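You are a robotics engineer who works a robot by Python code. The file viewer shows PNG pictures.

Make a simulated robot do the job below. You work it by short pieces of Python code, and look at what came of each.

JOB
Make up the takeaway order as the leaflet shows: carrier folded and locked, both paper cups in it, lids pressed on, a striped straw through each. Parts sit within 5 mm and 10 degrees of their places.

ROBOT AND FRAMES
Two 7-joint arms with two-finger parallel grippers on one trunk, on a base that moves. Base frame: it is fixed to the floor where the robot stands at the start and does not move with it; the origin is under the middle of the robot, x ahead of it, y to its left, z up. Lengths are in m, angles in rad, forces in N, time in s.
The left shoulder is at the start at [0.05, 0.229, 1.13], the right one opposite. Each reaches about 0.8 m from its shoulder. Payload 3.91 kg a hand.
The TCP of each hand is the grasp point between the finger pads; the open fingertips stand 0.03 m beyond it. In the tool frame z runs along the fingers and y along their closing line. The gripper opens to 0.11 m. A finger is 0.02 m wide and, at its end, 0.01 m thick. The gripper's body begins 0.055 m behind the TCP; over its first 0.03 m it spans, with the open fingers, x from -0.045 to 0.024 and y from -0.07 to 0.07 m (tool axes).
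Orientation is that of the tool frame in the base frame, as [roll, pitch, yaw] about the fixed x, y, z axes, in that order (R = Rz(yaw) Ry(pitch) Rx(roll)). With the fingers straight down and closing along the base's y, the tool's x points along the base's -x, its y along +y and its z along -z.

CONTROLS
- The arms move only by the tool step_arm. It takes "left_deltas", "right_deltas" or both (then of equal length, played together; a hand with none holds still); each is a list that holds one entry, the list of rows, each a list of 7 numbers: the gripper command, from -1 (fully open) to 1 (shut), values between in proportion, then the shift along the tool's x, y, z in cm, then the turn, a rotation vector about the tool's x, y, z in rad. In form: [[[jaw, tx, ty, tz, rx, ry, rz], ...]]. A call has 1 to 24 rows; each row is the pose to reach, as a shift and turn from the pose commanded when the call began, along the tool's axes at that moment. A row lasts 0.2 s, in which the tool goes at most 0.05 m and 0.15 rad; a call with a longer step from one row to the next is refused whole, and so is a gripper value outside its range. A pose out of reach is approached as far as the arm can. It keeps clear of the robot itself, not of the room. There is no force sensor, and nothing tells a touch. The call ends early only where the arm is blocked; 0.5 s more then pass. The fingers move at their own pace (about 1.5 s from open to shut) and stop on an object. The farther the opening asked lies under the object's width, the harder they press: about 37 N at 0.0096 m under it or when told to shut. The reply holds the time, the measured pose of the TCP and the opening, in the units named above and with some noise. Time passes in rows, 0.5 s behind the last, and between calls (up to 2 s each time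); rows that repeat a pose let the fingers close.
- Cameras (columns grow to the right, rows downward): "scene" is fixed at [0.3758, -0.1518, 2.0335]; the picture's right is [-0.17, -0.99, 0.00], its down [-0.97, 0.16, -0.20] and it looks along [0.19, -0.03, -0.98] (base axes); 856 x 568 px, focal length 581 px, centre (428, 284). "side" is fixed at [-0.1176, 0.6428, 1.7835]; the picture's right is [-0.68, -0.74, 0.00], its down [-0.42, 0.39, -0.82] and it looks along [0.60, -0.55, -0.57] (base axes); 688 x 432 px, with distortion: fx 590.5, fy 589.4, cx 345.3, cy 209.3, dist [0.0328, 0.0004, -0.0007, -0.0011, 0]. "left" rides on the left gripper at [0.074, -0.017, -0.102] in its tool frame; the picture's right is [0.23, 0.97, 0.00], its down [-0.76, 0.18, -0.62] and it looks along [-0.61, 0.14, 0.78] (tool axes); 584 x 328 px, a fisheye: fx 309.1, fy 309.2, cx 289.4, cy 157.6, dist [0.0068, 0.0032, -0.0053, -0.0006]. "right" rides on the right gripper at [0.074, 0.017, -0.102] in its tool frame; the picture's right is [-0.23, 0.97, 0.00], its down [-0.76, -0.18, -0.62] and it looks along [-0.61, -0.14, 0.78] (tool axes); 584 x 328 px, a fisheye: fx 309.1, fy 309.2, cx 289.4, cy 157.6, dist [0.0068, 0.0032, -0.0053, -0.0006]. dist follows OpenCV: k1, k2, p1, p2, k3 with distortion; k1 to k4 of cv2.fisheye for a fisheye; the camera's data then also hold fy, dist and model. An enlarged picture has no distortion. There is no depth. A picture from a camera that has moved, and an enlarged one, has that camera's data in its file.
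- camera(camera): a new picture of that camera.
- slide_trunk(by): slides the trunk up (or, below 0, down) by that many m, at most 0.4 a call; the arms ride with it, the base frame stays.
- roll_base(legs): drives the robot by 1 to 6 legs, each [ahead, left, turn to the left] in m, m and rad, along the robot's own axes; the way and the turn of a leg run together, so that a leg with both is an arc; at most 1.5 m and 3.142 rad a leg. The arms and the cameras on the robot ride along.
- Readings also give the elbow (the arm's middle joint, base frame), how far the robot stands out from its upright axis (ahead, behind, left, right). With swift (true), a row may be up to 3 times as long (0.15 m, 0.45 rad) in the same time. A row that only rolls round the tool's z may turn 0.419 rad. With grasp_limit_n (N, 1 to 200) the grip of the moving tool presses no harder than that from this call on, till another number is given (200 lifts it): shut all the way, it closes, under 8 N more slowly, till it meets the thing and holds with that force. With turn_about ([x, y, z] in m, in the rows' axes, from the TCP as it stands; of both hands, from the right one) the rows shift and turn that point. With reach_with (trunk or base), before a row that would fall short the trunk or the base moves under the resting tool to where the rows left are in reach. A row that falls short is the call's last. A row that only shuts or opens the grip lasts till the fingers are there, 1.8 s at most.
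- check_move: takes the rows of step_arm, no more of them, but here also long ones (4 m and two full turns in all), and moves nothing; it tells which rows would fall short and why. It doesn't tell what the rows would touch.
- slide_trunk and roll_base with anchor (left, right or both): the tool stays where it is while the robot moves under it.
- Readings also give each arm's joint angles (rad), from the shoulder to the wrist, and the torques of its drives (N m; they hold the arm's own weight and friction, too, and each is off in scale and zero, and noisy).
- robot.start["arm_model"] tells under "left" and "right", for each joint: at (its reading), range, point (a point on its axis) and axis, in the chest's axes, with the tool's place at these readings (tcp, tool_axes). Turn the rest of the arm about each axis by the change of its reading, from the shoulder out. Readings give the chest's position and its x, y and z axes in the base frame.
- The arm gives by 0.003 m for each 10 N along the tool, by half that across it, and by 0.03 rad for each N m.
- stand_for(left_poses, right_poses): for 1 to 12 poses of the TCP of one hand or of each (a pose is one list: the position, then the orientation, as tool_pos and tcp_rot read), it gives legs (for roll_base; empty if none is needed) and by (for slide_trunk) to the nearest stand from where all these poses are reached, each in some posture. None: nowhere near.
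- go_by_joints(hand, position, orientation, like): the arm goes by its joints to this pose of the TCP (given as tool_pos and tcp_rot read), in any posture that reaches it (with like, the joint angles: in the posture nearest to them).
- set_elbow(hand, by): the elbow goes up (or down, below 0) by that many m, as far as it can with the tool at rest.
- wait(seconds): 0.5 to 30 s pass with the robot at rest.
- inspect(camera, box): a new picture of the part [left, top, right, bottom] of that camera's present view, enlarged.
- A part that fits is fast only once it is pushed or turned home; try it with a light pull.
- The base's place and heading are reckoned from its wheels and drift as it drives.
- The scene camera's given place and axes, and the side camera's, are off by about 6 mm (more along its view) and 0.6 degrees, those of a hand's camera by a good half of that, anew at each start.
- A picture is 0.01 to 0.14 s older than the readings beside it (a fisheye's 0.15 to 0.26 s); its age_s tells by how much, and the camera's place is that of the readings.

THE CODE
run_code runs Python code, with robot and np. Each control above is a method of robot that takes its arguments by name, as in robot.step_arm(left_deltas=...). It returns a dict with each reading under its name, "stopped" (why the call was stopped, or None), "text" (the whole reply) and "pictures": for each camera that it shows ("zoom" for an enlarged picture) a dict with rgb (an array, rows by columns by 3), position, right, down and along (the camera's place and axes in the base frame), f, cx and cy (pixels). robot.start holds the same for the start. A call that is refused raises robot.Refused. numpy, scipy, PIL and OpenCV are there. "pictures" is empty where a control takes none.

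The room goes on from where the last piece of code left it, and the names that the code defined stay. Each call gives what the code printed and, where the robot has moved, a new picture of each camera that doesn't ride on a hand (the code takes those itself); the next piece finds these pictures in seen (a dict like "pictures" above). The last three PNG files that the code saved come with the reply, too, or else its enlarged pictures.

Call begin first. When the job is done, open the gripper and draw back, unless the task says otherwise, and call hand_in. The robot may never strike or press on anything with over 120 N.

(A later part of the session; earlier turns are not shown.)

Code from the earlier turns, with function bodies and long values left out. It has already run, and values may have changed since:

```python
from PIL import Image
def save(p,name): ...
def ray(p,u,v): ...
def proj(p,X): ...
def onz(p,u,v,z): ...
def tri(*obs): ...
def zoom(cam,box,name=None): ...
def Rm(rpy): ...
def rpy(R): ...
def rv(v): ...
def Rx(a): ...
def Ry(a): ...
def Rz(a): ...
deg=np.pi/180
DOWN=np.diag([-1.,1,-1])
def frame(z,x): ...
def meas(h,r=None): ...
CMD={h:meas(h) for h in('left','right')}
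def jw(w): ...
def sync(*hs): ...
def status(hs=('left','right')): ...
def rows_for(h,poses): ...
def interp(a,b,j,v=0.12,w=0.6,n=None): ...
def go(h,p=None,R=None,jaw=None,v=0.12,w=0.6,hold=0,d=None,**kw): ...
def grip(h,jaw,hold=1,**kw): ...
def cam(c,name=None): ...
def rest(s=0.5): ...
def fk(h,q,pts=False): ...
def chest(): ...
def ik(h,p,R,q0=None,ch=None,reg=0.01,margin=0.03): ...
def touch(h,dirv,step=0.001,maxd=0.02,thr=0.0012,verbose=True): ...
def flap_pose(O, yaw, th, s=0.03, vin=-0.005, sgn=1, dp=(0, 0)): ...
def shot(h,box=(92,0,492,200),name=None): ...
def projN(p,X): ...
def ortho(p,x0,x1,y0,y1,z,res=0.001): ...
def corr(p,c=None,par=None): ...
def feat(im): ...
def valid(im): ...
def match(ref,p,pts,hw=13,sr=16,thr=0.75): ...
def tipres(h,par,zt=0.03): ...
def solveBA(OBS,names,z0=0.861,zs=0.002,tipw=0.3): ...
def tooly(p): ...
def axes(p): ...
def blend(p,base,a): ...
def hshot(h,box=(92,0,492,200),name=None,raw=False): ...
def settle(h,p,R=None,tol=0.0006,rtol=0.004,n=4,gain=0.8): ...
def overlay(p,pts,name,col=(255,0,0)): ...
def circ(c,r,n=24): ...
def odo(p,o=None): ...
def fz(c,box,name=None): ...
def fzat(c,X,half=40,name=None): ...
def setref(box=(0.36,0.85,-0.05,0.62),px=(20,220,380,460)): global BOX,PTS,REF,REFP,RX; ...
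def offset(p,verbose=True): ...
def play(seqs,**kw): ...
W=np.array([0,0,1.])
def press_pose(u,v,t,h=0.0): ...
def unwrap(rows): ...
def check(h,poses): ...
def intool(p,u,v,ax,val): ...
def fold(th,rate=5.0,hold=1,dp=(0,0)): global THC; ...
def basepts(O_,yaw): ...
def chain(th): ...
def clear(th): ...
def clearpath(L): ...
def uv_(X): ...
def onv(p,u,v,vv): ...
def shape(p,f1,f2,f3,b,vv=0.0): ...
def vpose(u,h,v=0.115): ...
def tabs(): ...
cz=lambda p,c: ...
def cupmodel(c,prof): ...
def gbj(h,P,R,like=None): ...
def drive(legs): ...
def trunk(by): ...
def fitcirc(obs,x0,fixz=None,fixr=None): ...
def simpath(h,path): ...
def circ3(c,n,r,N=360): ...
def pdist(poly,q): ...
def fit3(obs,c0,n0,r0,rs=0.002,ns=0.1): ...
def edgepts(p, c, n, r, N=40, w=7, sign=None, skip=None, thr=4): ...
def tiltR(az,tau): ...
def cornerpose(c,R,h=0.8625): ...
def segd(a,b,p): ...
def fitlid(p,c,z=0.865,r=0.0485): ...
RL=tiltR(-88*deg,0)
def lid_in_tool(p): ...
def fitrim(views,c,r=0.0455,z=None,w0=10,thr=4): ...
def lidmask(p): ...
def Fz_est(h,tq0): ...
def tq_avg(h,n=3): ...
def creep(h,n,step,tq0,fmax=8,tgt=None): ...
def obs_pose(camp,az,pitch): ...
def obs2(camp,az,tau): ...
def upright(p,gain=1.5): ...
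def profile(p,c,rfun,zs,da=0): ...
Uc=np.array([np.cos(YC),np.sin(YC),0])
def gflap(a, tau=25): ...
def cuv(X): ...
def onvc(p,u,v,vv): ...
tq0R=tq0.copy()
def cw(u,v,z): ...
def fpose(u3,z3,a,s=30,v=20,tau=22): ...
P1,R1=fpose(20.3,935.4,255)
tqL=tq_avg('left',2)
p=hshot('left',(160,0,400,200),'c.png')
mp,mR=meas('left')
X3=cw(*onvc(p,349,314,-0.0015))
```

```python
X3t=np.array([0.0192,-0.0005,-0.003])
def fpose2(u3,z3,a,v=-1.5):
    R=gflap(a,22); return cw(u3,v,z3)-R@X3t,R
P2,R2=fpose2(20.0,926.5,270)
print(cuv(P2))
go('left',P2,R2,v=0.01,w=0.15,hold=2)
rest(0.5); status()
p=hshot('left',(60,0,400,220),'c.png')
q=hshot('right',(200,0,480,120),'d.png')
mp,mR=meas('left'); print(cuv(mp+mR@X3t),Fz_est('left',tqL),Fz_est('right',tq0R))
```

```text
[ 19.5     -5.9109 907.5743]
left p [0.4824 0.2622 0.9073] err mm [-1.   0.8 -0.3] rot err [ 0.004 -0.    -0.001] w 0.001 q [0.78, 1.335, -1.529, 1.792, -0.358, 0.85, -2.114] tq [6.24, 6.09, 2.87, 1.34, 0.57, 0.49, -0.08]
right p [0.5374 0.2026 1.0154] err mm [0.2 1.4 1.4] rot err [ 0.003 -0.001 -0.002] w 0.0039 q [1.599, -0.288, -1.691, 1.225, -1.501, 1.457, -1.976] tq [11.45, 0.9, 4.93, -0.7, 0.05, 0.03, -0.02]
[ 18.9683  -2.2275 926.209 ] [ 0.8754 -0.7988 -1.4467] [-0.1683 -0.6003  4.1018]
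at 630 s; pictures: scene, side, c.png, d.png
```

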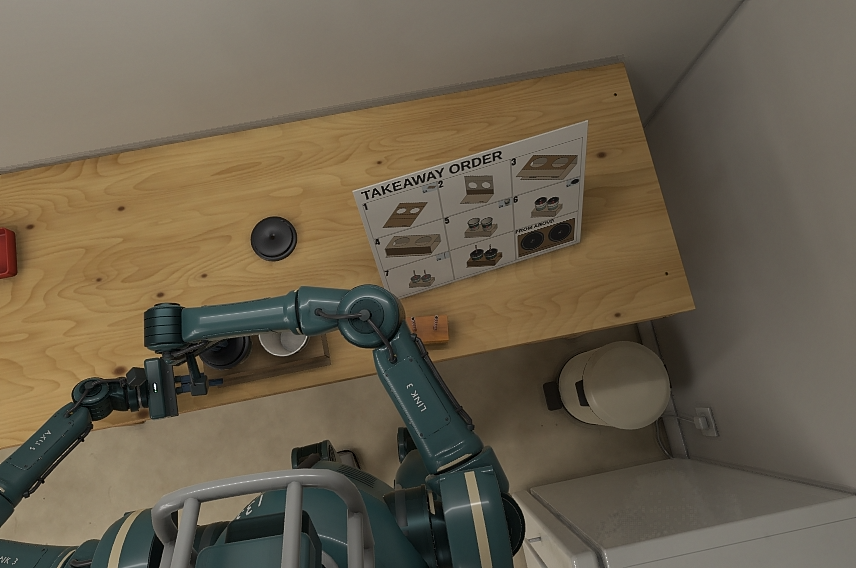

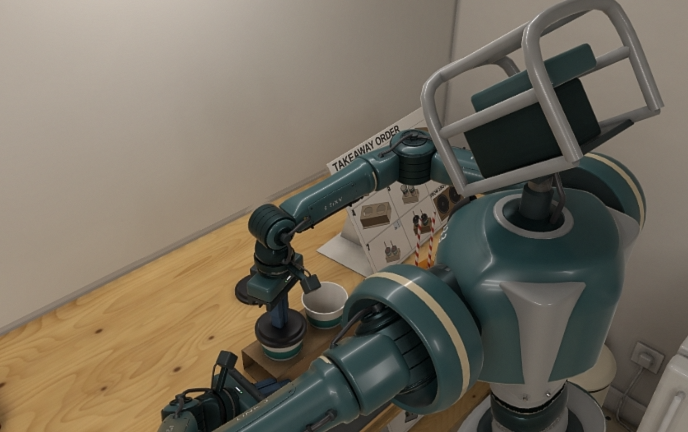

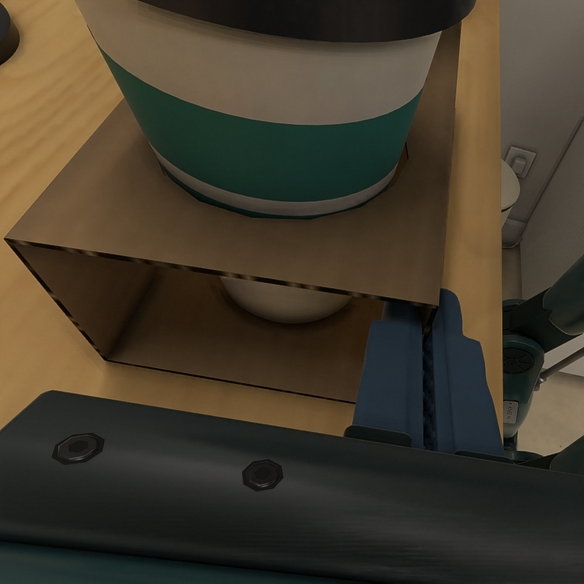

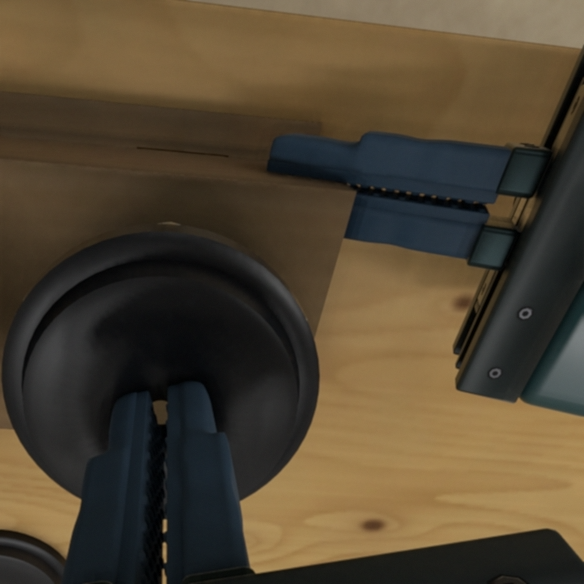

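```python
print('f1',onvc(p,106,360,-0.0015),'f2',onvc(p,6,240,-0.0015),'f3',onvc(p,437,306,-0.0015))
print('lip corner',cuv(onz(q,321,122,0.862)),'lip',cuv(onz(q,5,93,0.862)),'slot line',cuv(onz(q,138,148,0.862)),cuv(onz(q,229,156,0.862)))
print('f3 R',cuv(onz(q,357,191,0.927)),cuv(onz(q,5,157,0.927)))
q1=hshot('right',(250,10,350,60),'c.png')
q2=hshot('right',(60,0,180,70),'d.png')
```

```text
f1 [123.4962  -1.5    860.7587] f2 [122.487   -1.5    916.3781] f3 [ 18.6972  -1.5    925.5257]
lip corner [  2.8683  -0.9205 862.    ] lip [  3.523  123.6727 862.    ] slot line [ 17.3173  71.5072 862.    ] [ 17.1159  33.9699 862.    ]
f3 R [ 17.2376  -1.5792 927.    ] [ 16.8288 109.3054 927.    ]
at 630 s; pictures: c.png, d.png
```

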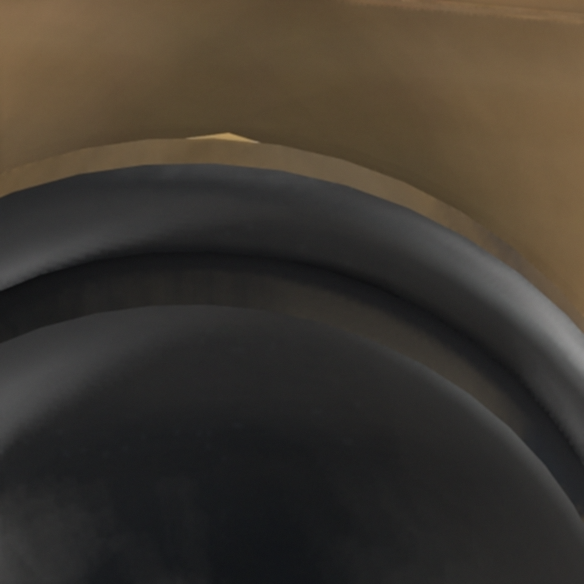

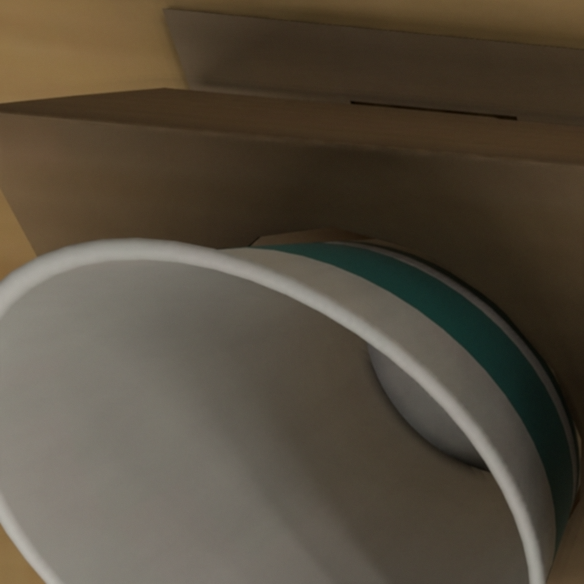

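```python
go('left',d=Uc*0.0012+[0,0,-0.004],v=0.005,hold=2)
rest(0.5)
mp,mR=meas('left'); print(cuv(mp+mR@X3t),Fz_est('left',tqL),Fz_est('right',tq0R))
p=hshot('left',(60,0,400,220),'c.png')
q=hshot('right',(200,0,480,120),'d.png')
q2=hshot('right',(60,0,180,70),'e.png')
```

```text
[ 21.0908  -2.9576 922.7135] [ 0.6679 -1.0715 -1.495 ] [ 0.1302 -1.0213  3.9096]
at 632 s; pictures: scene, side, c.png, d.png, e.png
```

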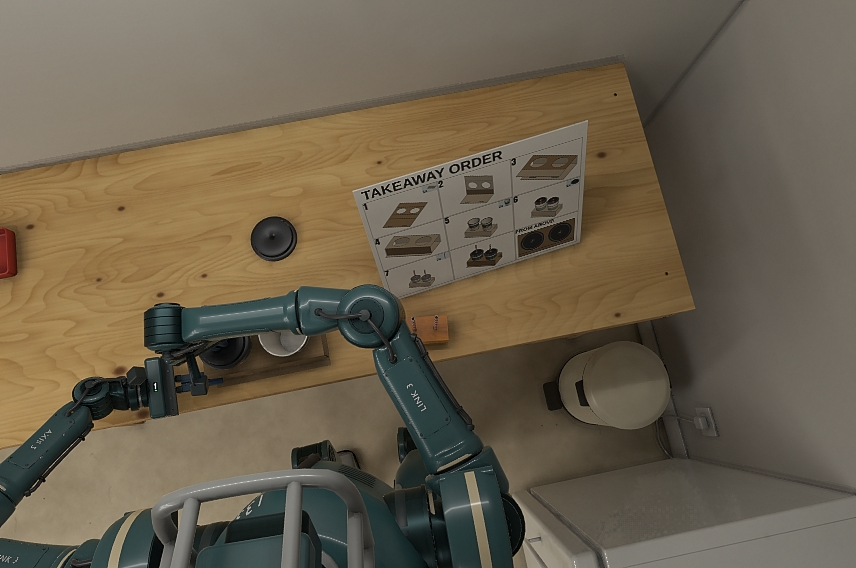

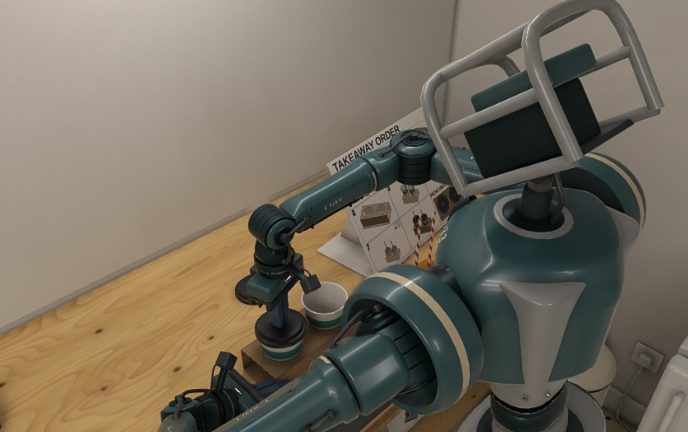

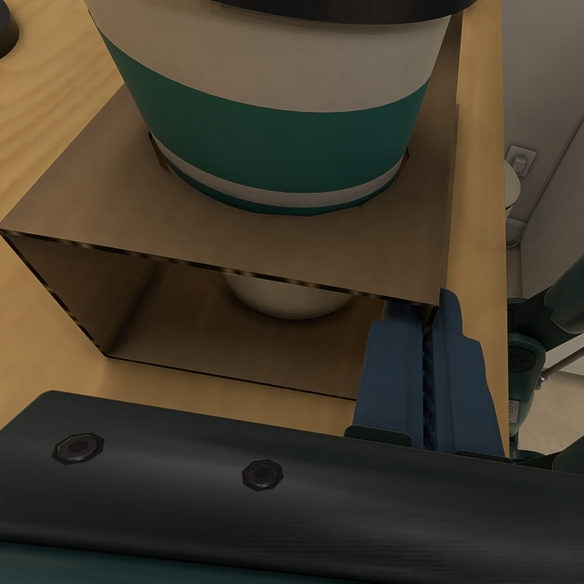

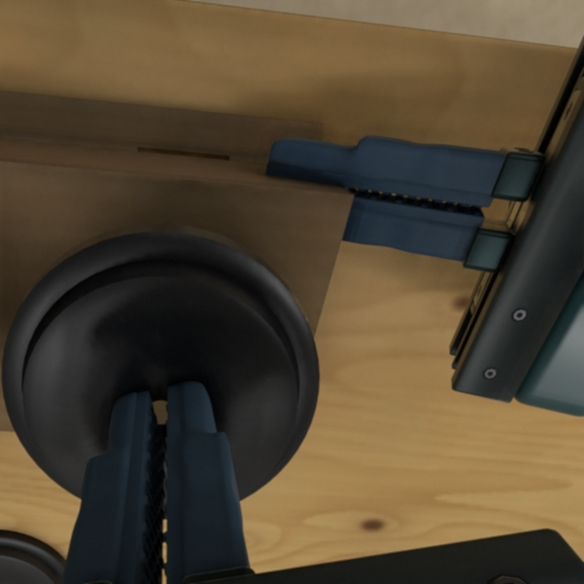

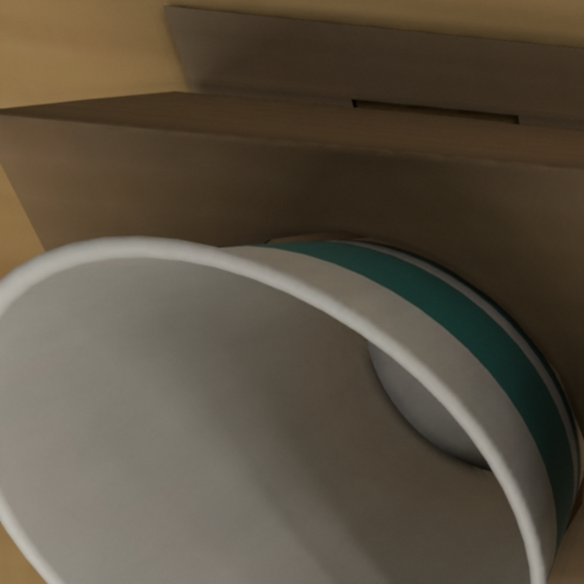

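```python
print(cuv(onz(q,183,151.5,0.862)),cuv(onz(q,183,156.5,0.865)))
go('left',d=-Uc*0.0006,v=0.005,hold=1)
tqL2=tq_avg('left',2)
creep('left',9,0.001,tqL2,fmax=5)
rest(0.5)
mp,mR=meas('left'); print(cuv(mp+mR@X3t),Fz_est('left',tqL2),Fz_est('right',tq0R))
p=hshot('left',(60,0,400,220),'c.png')
q=hshot('right',(200,0,480,120),'d.png')
q2=hshot('right',(60,0,180,70),'e.png')
```

```text
[ 17.0737  52.8714 862.    ] [ 18.5039  52.7913 865.    ]
[0.4832 0.2629 0.9031] lag 0.5 F [-0.6 -0.6  1.4] rot [ 0.003 -0.001 -0.002] 0.001
[0.4822 0.2641 0.9012] lag -0.4 F [ 1.2 -1.3 -1.9] rot [ 0.003 -0.001 -0.002] 0.001
[0.4829 0.2629 0.9018] lag 1.2 F [ 0.6 -0.2 -0.5] rot [ 0.003 -0.001 -0.004] 0.001
[0.4828 0.2628 0.9018] lag 2.2 F [-1.8  3.   0.8] rot [ 0.003 -0.    -0.003] 0.001
[0.4834 0.263  0.8978] lag -0.8 F [ 1.6  0.9 -1.2] rot [ 0.003 -0.002 -0.002] 0.001
[0.4834 0.263  0.8975] lag -0.1 F [-1.3  2.2  6.6] rot [ 0.004 -0.003 -0.002] 0.001
[ 19.9303  -2.9859 916.4109] [ 1.3747 -0.06    3.1961] [ 0.2918 -1.7995  4.1049]
at 637 s; pictures: scene, side, c.png, d.png, e.png
```

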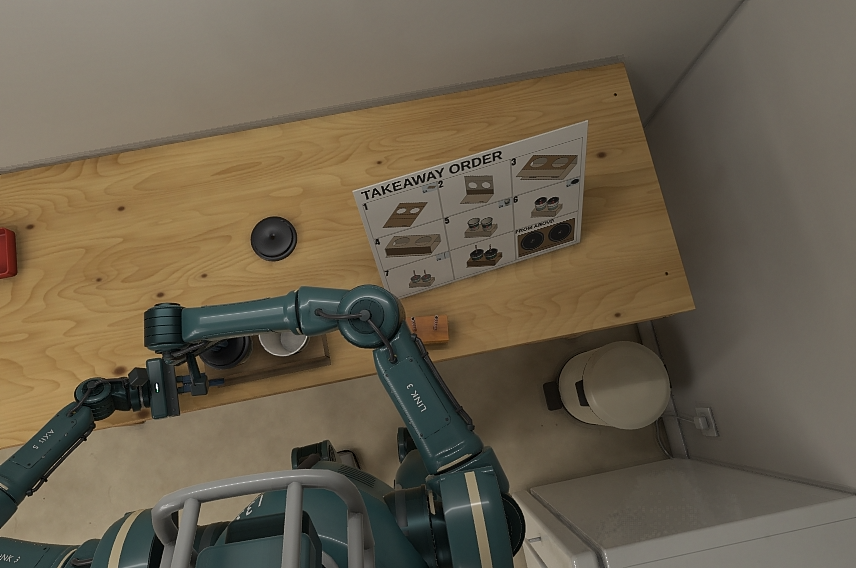

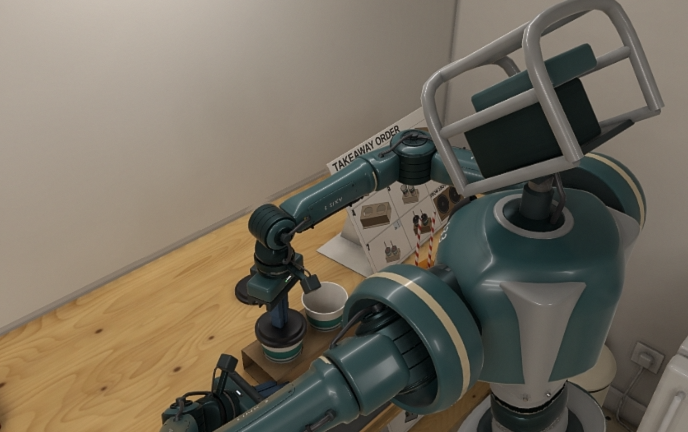

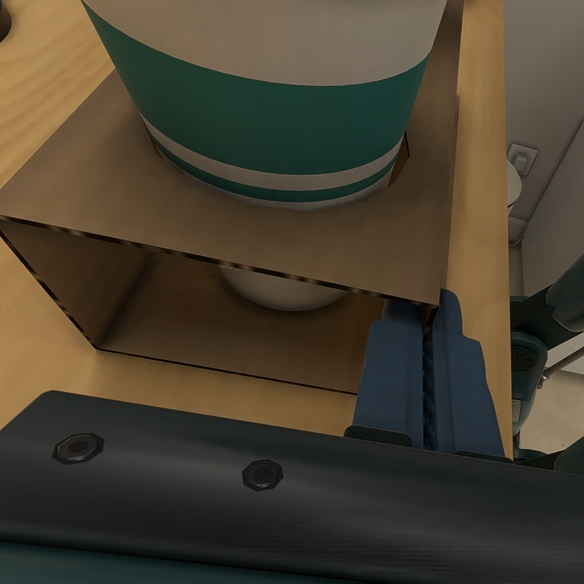

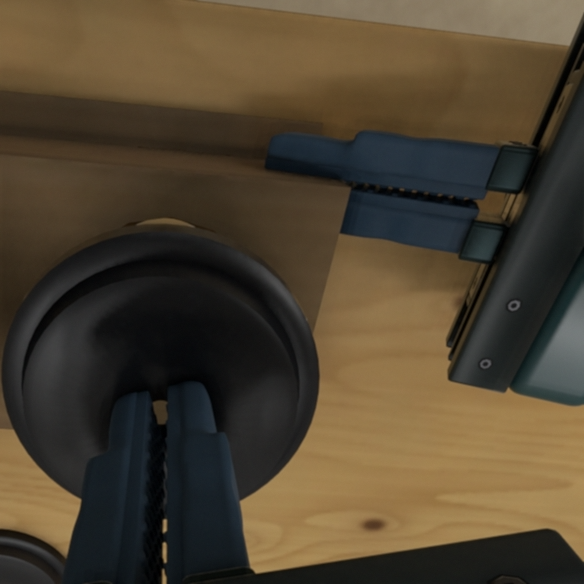

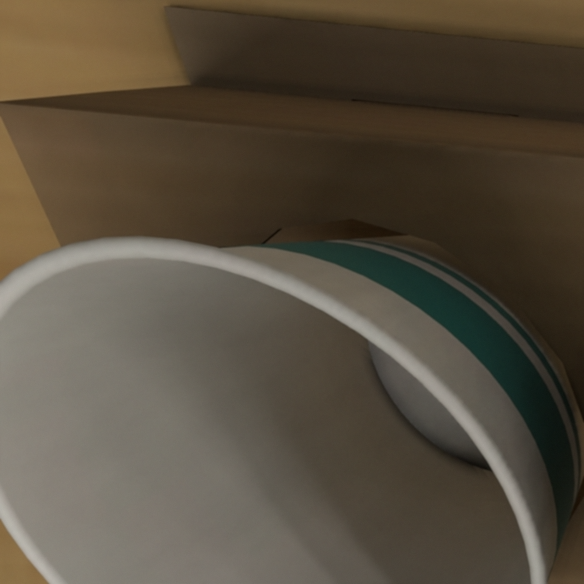

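```python
go('left',d=Uc*0.0008,v=0.005,hold=1)
creep('left',3,0.0008,tqL2,fmax=8)
rest(0.5)
mp,mR=meas('left'); print(cuv(mp+mR@X3t),Fz_est('left',tqL2),Fz_est('right',tq0R))
q2=hshot('right',(60,0,180,70),'c.png')
q=hshot('right',(200,0,480,120),'d.png')
```

```text
[0.4834 0.263  0.8975] lag 0.7 F [-3.2  1.2  9.1] rot [ 0.002 -0.004 -0.005] 0.001
[ 19.9243  -2.9847 916.4107] [-1.4687 -0.2641  6.8408] [ 0.7033 -1.1443  4.1676]
at 638 s; pictures: scene, side, c.png, d.png
```

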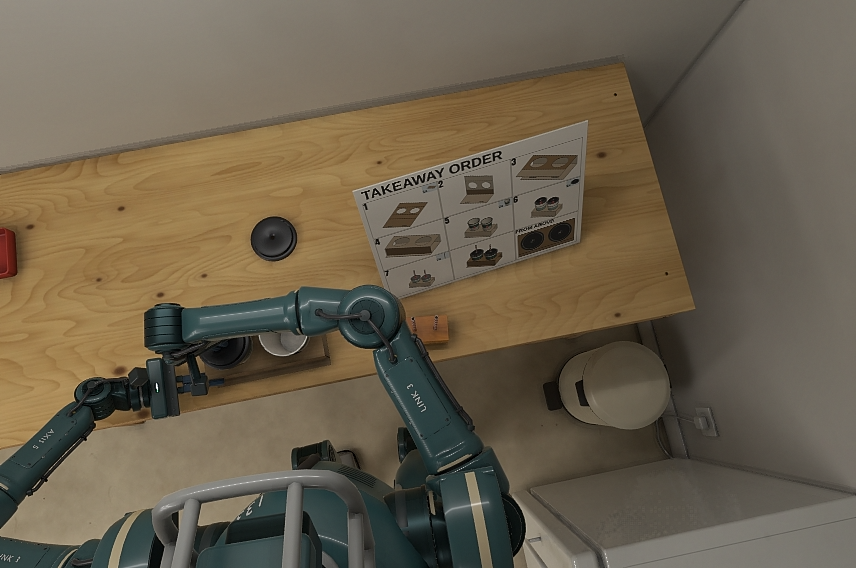

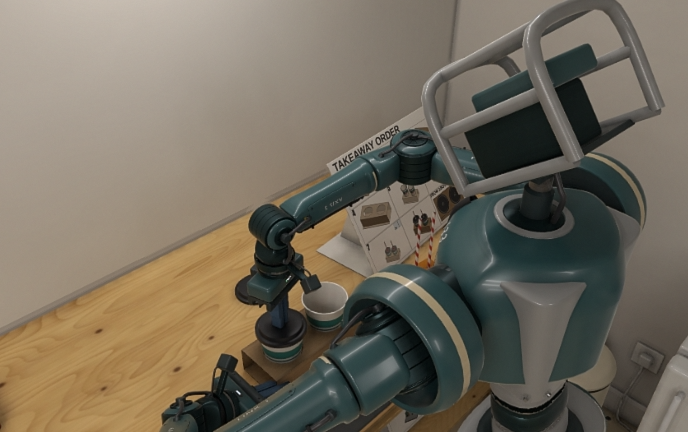

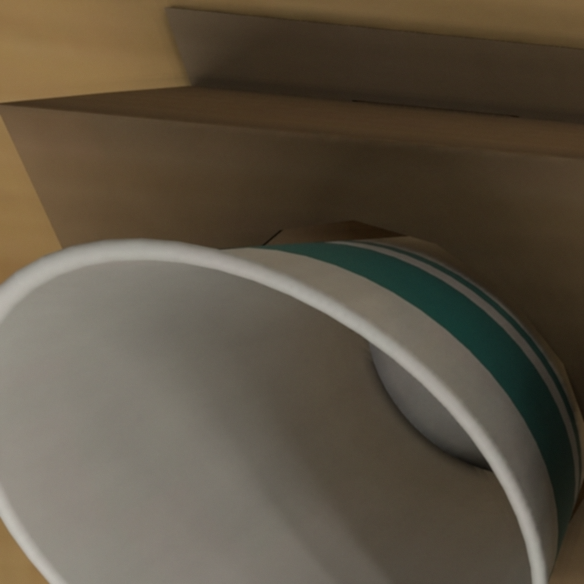

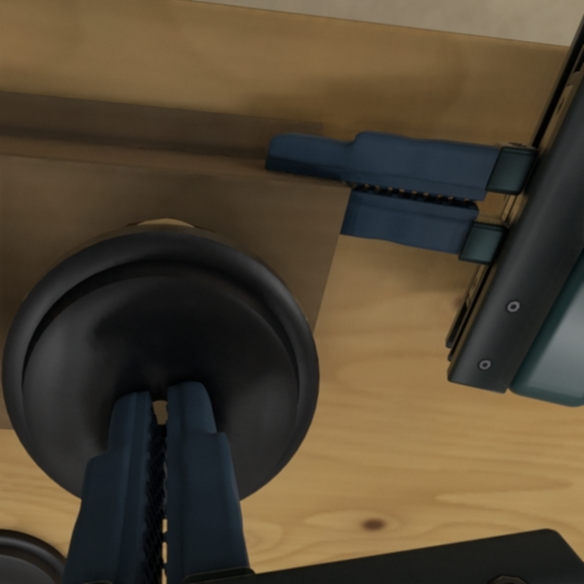

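```python
go('left',d=[0,0,0.001]-Uc*0.0005,v=0.005,hold=1)
grip('left',jw(0.012),hold=2)
rest(1.0); status(['left'])
q2=hshot('right',(60,0,180,70),'c.png')
p=hshot('left',(160,0,400,200),'d.png')
```

```text
left p [0.4833 0.2637 0.8975] err mm [-1.   2.2 -0.3] rot err [ 0.003 -0.004 -0.002] w 0.0121 q [0.761, 1.318, -1.525, 1.765, -0.351, 0.857, -2.14] tq [5.64, 6.2, 2.68, 1.24, 0.54, 0.47, -0.08]
at 641 s; pictures: scene, side, c.png, d.png
```

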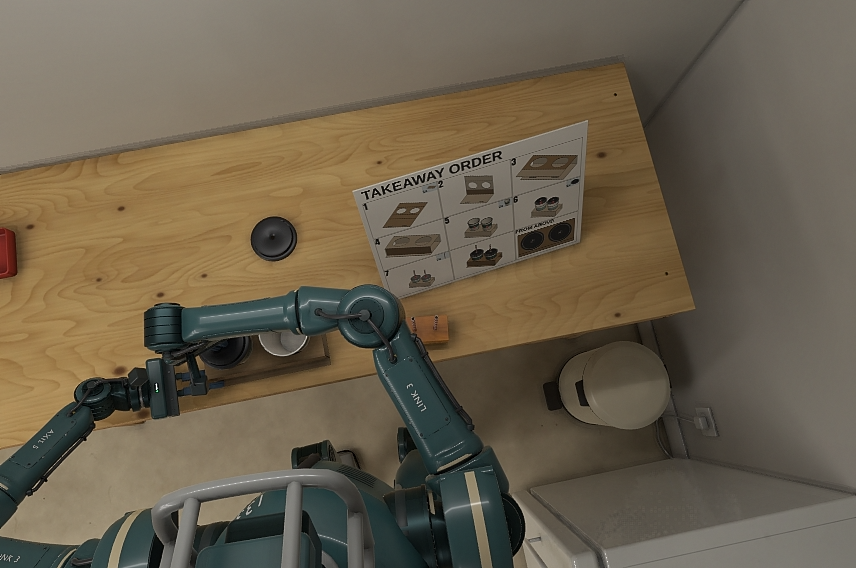

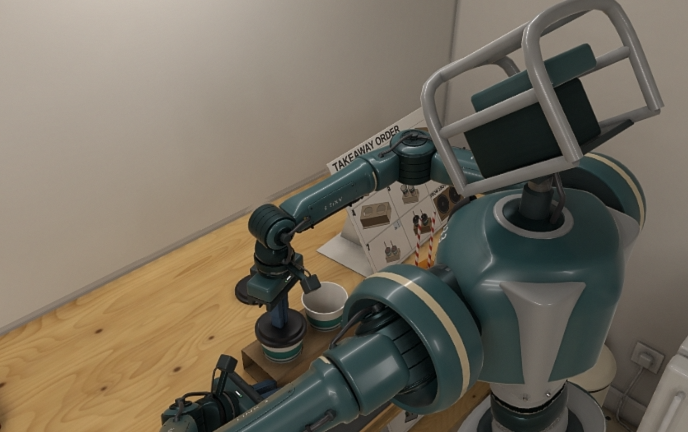

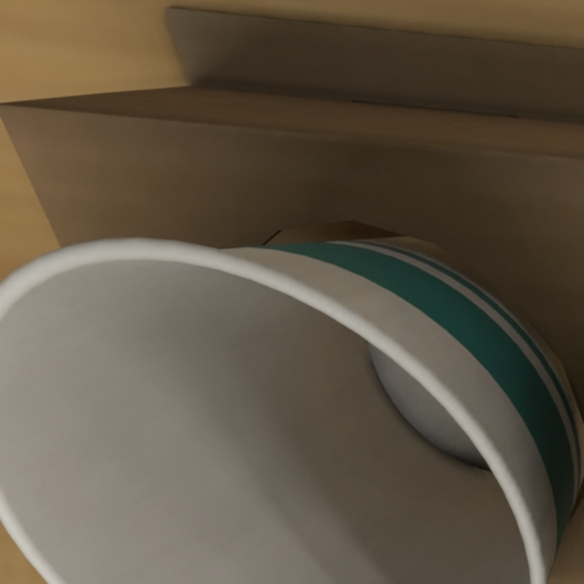

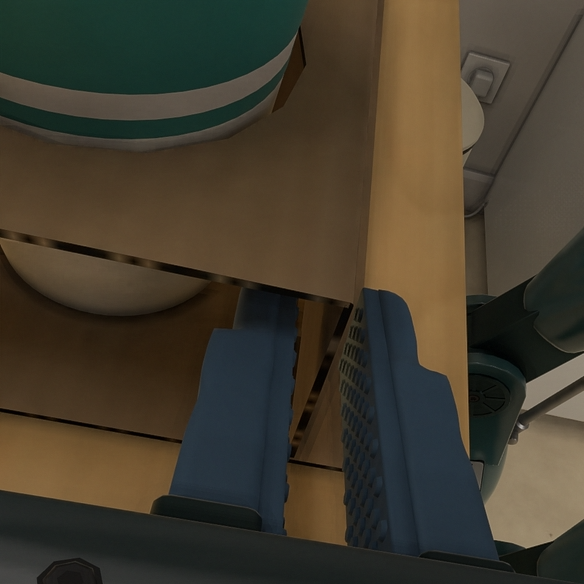

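```python
mp,mR=meas('left'); X3=cw(*onvc(p,350,305,-0.0015)); print('f3 in tool',mR.T@(X3-mp)*1000, onvc(p,350,305,-0.0015), onvc(p,297,460,-0.0015))
go('right',d=[0,0,0.012],v=0.01,hold=1)
print(grip('left',1,hold=2,grasp_limit_n=25))
rest(0.5)
p0=hshot('left',(60,0,400,220),'c.png'); z0=meas('left')[0]
q0=hshot('right',(60,0,180,70),'e0.png')
go('left',d=[0,0,0.005],v=0.005,hold=2); rest(0.5); print(meas('left')[0]-z0)
p1=hshot('left',(60,0,400,220),'d.png')
q1=hshot('right',(60,0,180,70),'e.png')
save(np.hstack([p0['rgb'],p1['rgb']]),'c.png'); save(np.hstack([q0['rgb'],q1['rgb']]),'d.png')
```

```text
f3 in tool [20.3113 -0.3914 -1.0683] [ 19.7486  -1.5    916.7153] [ 18.0127  -1.5    860.6664]
0.0009
[-0.0013 -0.0014  0.005 ]
Traceback (most recent call last):
  File "code135", line 11, in <module>
    save(np.hstack([p0['rgb'],p1['rgb']]),'c.png'); save(np.hstack([q0['rgb'],q1['rgb']]),'d.png')
    ~~~~^^^^^^^^^^^^^^^^^^^^^^^^^^^^^^^^^^^^^^^^^^
  File "code1", line 5, in save
    Image.fromarray(np.asarray(p['rgb']).astype(np.uint8)).save(name)
                               ~^^^^^^^
IndexError: only integers, slices (`:`), ellipsis (`...`), numpy.newaxis (`None`) and integer or boolean arrays are valid indices
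at 647 s; pictures: scene, side, e0.png, d.png, e.png
```

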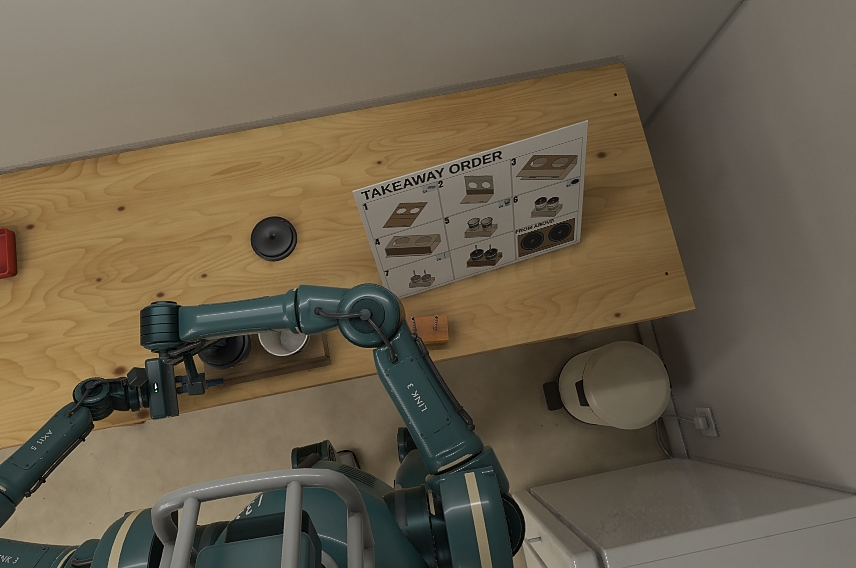

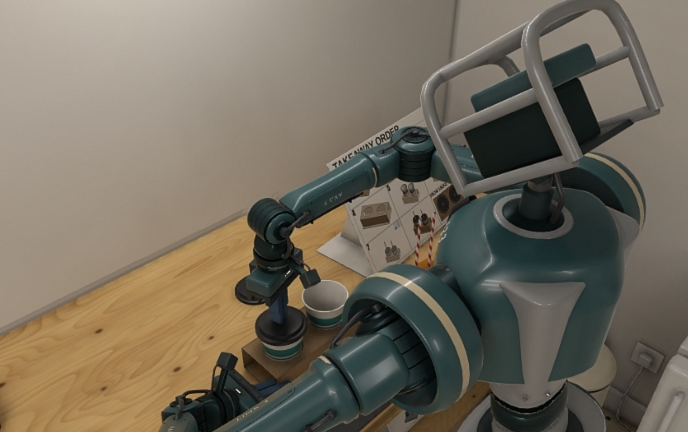

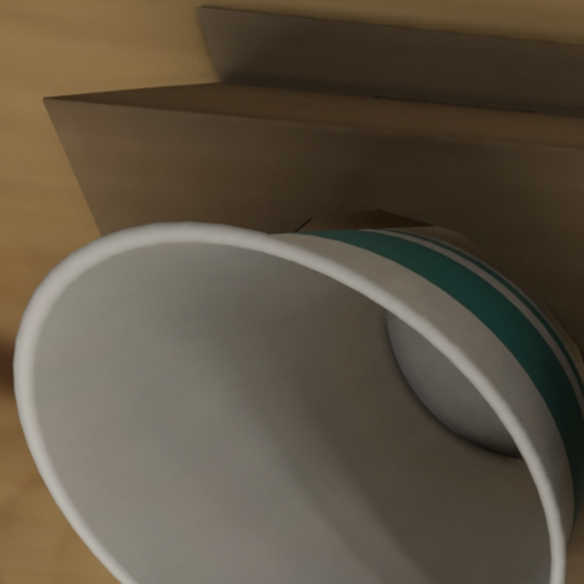

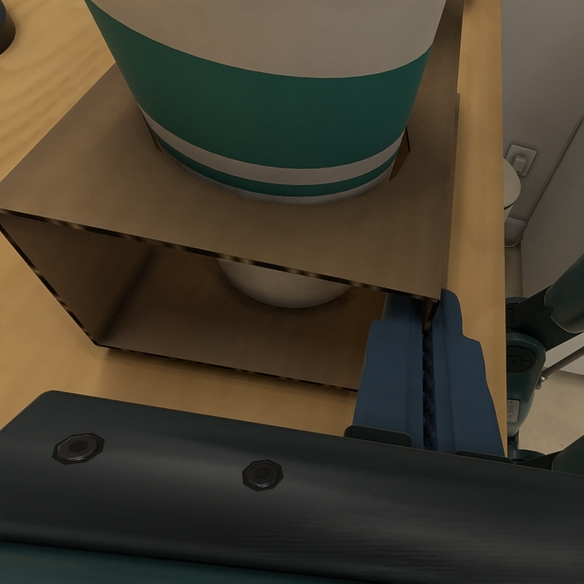

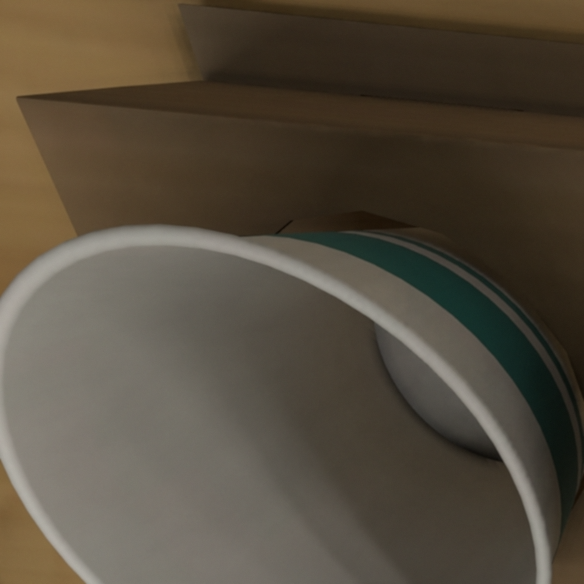

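```python
def sv(a,name): Image.fromarray(np.asarray(a).astype(np.uint8)).save(name)
go('left',d=[0,0,-0.0045],v=0.004,hold=2); print(meas('left')[0]-z0)
grip('left',jw(0.016),hold=2)
go('left',d=-0.06*CMD['left'][1][:,2],v=0.04,hold=1)
go('right',d=[0,0,0.06],v=0.06,hold=1)
rest(0.6); status()
p=hshot('left',(130,0,400,200),'c.png')
q=hshot('right',(92,0,492,240),'d.png')
```

```text
[-0.0027 -0.0009  0.0009]
left p [0.4804 0.3187 0.9227] err mm [-1.6  1.6  1.9] rot err [ 0.008 -0.002 -0.002] w 0.0161 q [0.77, 1.426, -1.482, 1.714, -0.33, 1.023, -2.147] tq [5.15, 7.19, 3.1, 0.7, 0.64, 0.48, -0.06]
right p [0.5391 0.2021 1.0869] err mm [1.9 0.9 0.9] rot err [ 0.003 -0.001 -0.002] w 0.0039 q [1.717, -0.284, -1.581, 1.213, -1.421, 1.569, -1.988] tq [12.46, 1.72, 5.99, -1.18, 0.04, 0.03, -0.05]
at 654 s; pictures: scene, side, c.png, d.png
```

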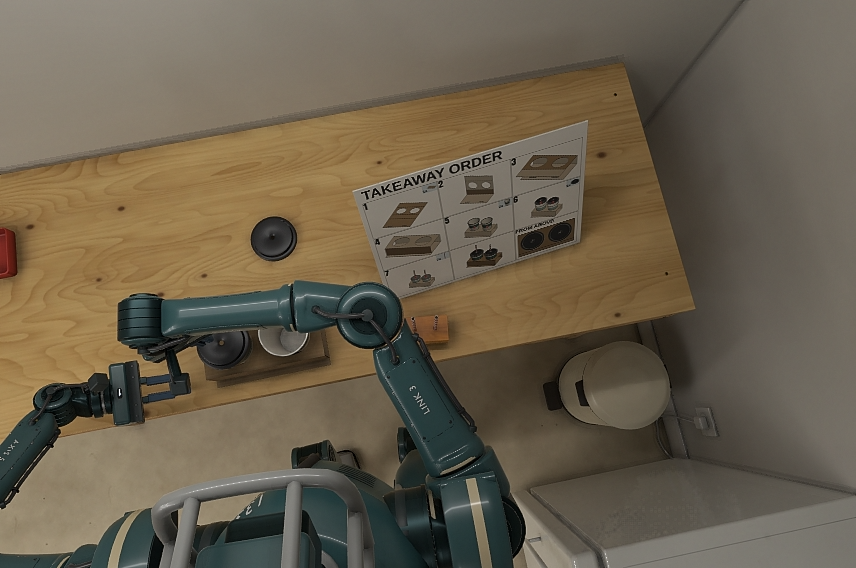

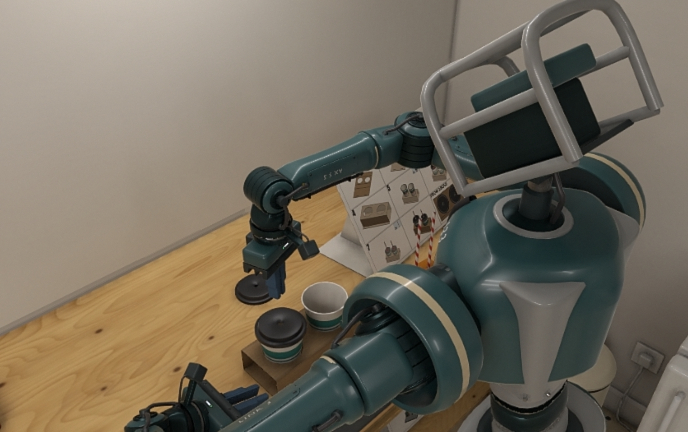

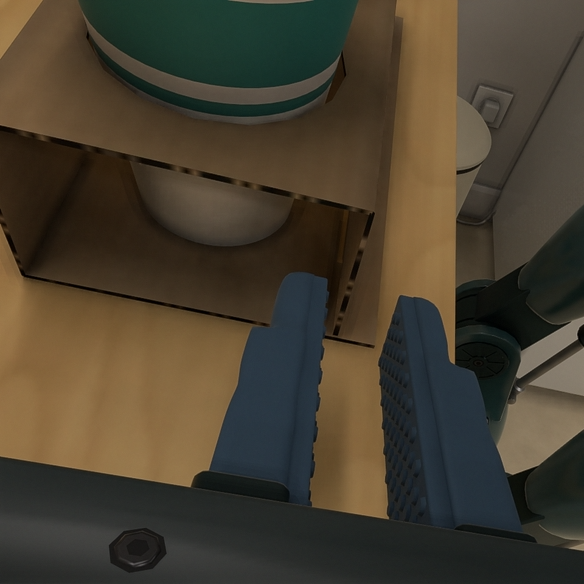

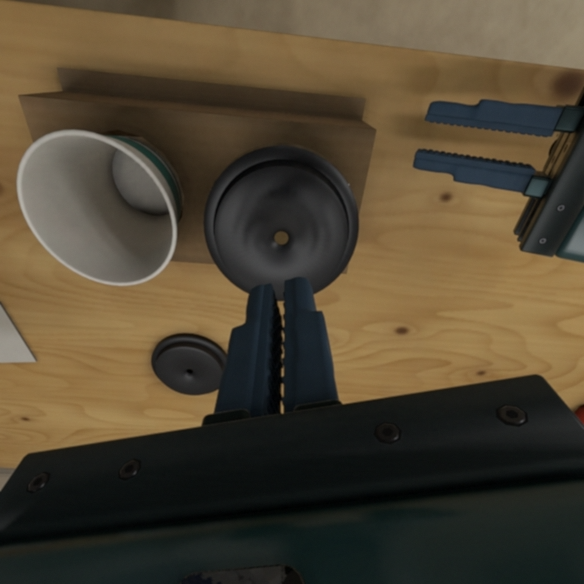

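```python
go('right',[0.565,0.10,1.09],Rz(10*deg)@DOWN,v=0.08,hold=1); rest(0.6)
q=hshot('right',(190,0,390,150),'c.png')
```

```text
at 657 s; pictures: scene, side, c.png
```

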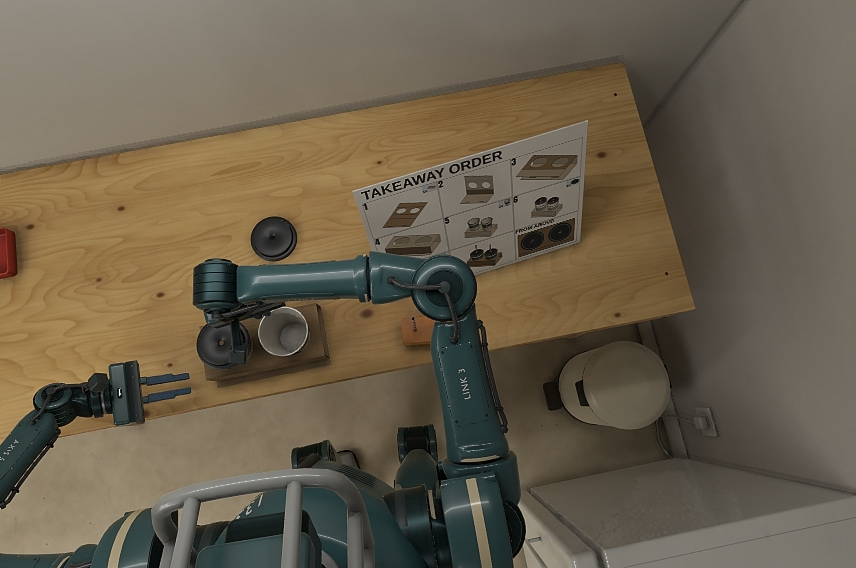

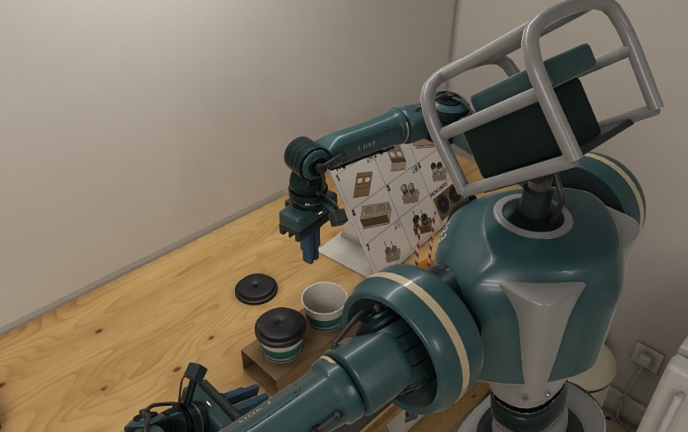

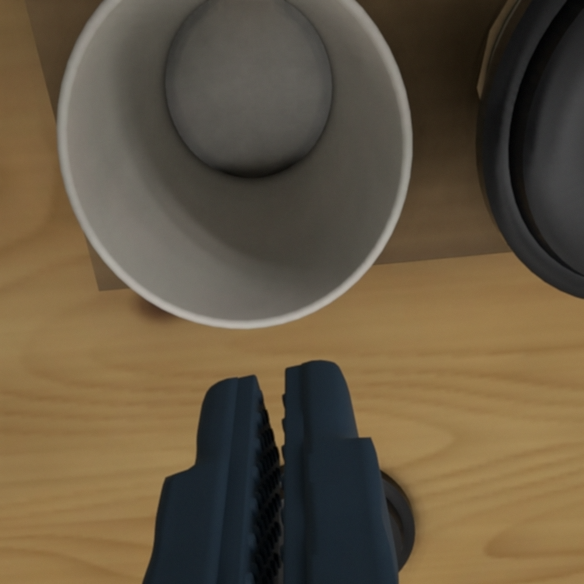

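```python
c1=fitrim([(q,None)],(0.5385,0.0875),z=0.97,w0=16)
go('right',[0.525,0.14,1.10],Rz(3*deg)@DOWN,v=0.08,hold=1); rest(0.6)
q=hshot('right',(130,0,450,170),'c.png')
c2=fitrim([(q,None)],c1,z=0.97,w0=6)
```

```text
rim [0.5437 0.0889 0.97   0.0463] 0.17 [46]
rim [0.5427 0.0892 0.97   0.0463] 1.17 [54]
at 659 s; pictures: scene, side, c.png
```

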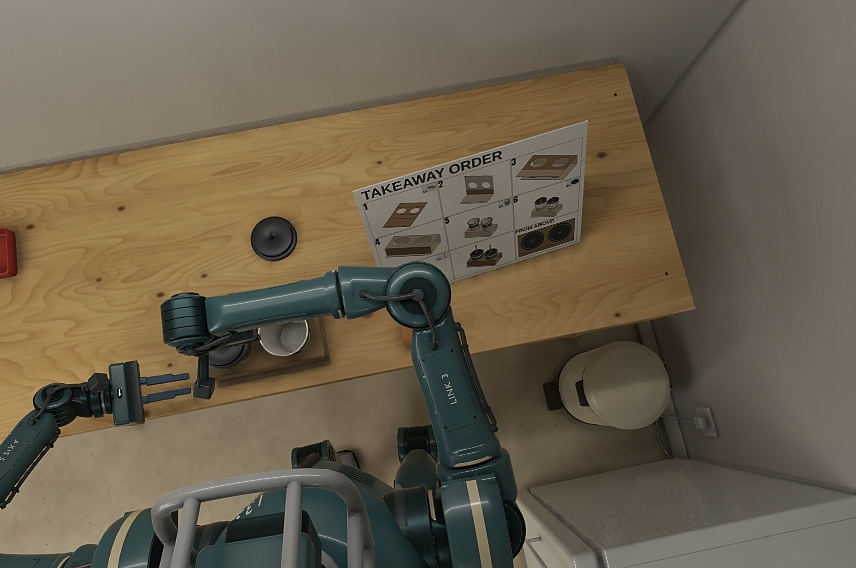

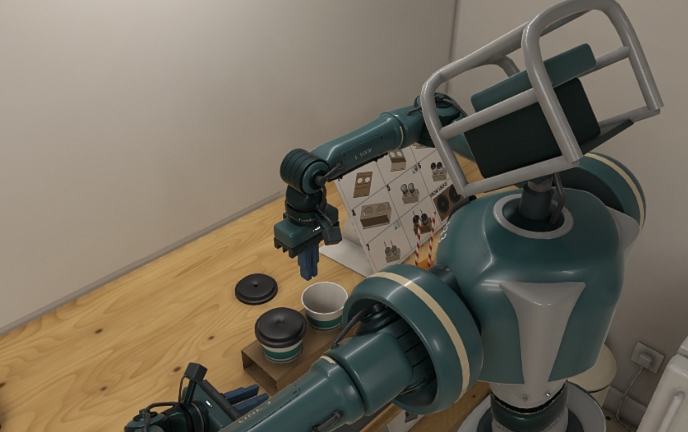

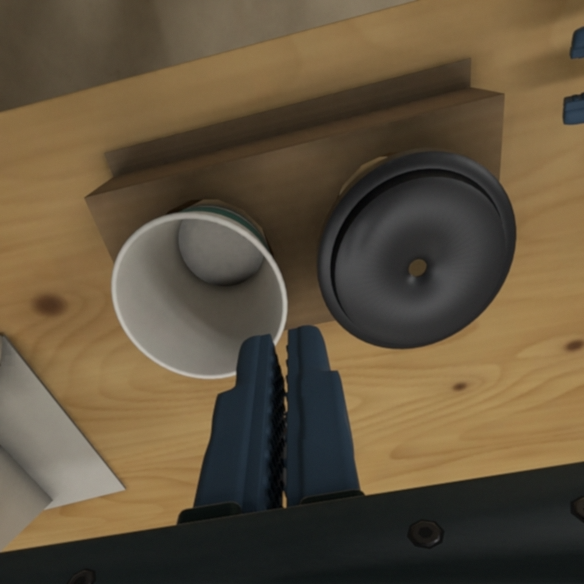

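```python
A=onz(q,504,93,0.9175); B=onz(q,85,198,0.9175); v=(B-A)/np.linalg.norm(B-A); u=np.cross(W,v)
print(A,B,np.linalg.norm(B-A),u)
for nm,X in (('right rim',c2[:3]),('lid hole',onz(q,417,267,0.982))):
    print(nm,X,((X-A)@u*1000).round(1),((X-A)@v*1000).round(1))
print(cuv(onz(q,470,58,0.862)),cuv(onz(q,106,153,0.862)))
CR=(c1[:2]+c2[:2])/2
```

```text
[0.4809 0.2571 0.9175] [0.4909 0.0286 0.9175] 0.22875247291733775 [ 0.9991  0.0435 -0.    ]
right rim [0.5427 0.0892 0.97  ] 54.4 170.4
lid hole [0.5369 0.2005 0.982 ] 53.5 59.0
[  2.5451  -1.0216 862.    ] [  2.6657 225.9452 862.    ]
at 659 s; pictures: none, as the robot has not moved
```

```python
print(robot.start['arm_model']['right'].keys() if hasattr(robot.start['arm_model']['right'],'keys') else robot.start['arm_model']['right'])
try: print([ (j['range']) for j in robot.start['arm_model']['right']['joints']])
except Exception as e: print(e)
Rr=tiltR(-20*deg,0)@Rz(np.pi)
print(Rr.round(2))
for P,R in [([0.42,-0.06,1.16],Rz(-10*deg)@DOWN),([0.45,-0.15,1.17],Rz(-20*deg)@DOWN)]:
    simpath('right',[(P,R)]); print(check('right',[(P,R)]))
pl=[([0.48,0.36,1.0],CMD['left'][1]),([0.55,0.34,1.08],RL),([0.757,0.11,1.05],RL),([0.757,0.11,0.9],RL)]
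simpath('left',pl); print(check('left',pl))
```

```text
dict_keys(['at', 'range', 'point', 'axis', 'slides', 'tcp', 'tool_axes'])
'joints'
[[-0.94  0.34  0.  ]
 [ 0.34  0.94  0.  ]
 [ 0.    0.   -1.  ]]
right [ 1.9   0.58 -1.4   2.32 -1.13  1.64 -1.19] 0.0 0.0 elbow [ 0.4644 -0.356   1.3217]
every row is in reach
right [ 1.91  0.93 -1.41  2.33 -1.12  1.74 -1.34] 0.0 0.0 elbow [ 0.3978 -0.4403  1.3018]
every row is in reach
left [ 0.86  1.59 -1.4   1.76 -0.33  1.19 -2.02] 0.0 0.0 elbow [0.2166 0.5647 1.2261]
left [ 1.35  1.21 -1.18  2.03 -1.56  1.77 -0.73] 0.0 0.0 elbow [0.3314 0.538  1.2112]
left [ 1.49  0.16 -1.34  0.88 -1.77  1.68 -0.84] 0.0 0.0 elbow [0.5149 0.286  1.2108]
left [ 1.27  0.09 -1.42  0.7  -1.86  1.42 -0.93] 0.0 0.0 elbow [0.5037 0.2637 1.1416]
every row is in reach
at 659 s; pictures: scene, side
```

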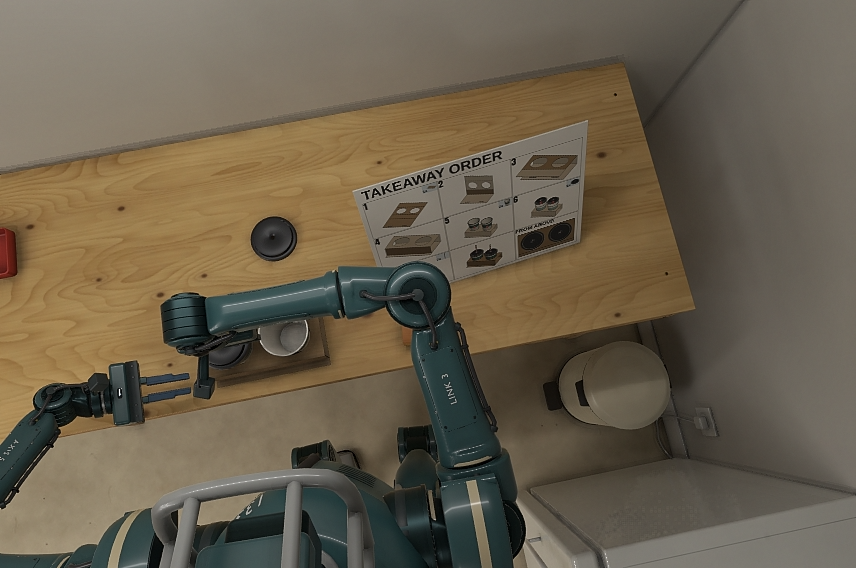

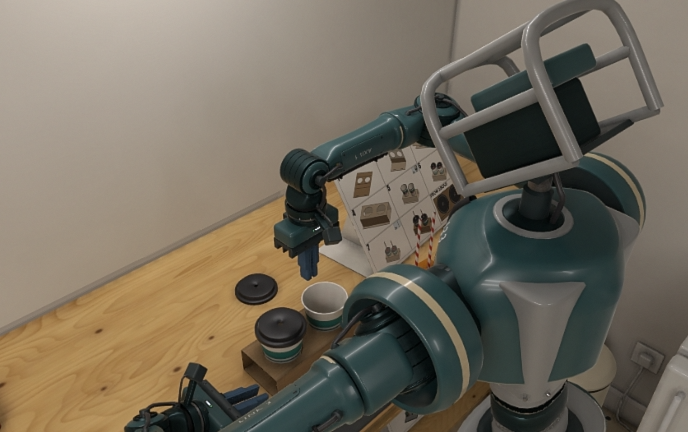

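```python
print(np.array(robot.start['arm_model']['right']['range']).round(2).tolist())
go('right',[0.50,0.05,1.16],Rz(0)@DOWN,v=0.1)
go('right',[0.49,-0.13,1.16],Rz(-5*deg)@DOWN,v=0.1,hold=1); rest(0.6); status(['right'])
s1=hshot('right',(130,0,450,200),'c.png')
a=fz('scene',(350,170,600,310),'a.png')
```

```text
[[-1.15, 2.97], [-0.4, 2.57], [-2.57, 2.57], [0.03, 2.51], [-2.86, 2.86], [-2.01, 2.01], [-3.0, 3.0]]
right p [ 0.489  -0.1298  1.1622] err mm [-1.   0.2  2.2] rot err [-0.004 -0.004  0.002] w 0.0039 q [1.847, 0.827, -1.426, 2.201, -1.215, 1.737, -1.634] tq [10.25, -0.76, 5.34, -2.1, 0.03, 0.01, -0.01]
at 663 s; pictures: scene, side, c.png, a.png
```

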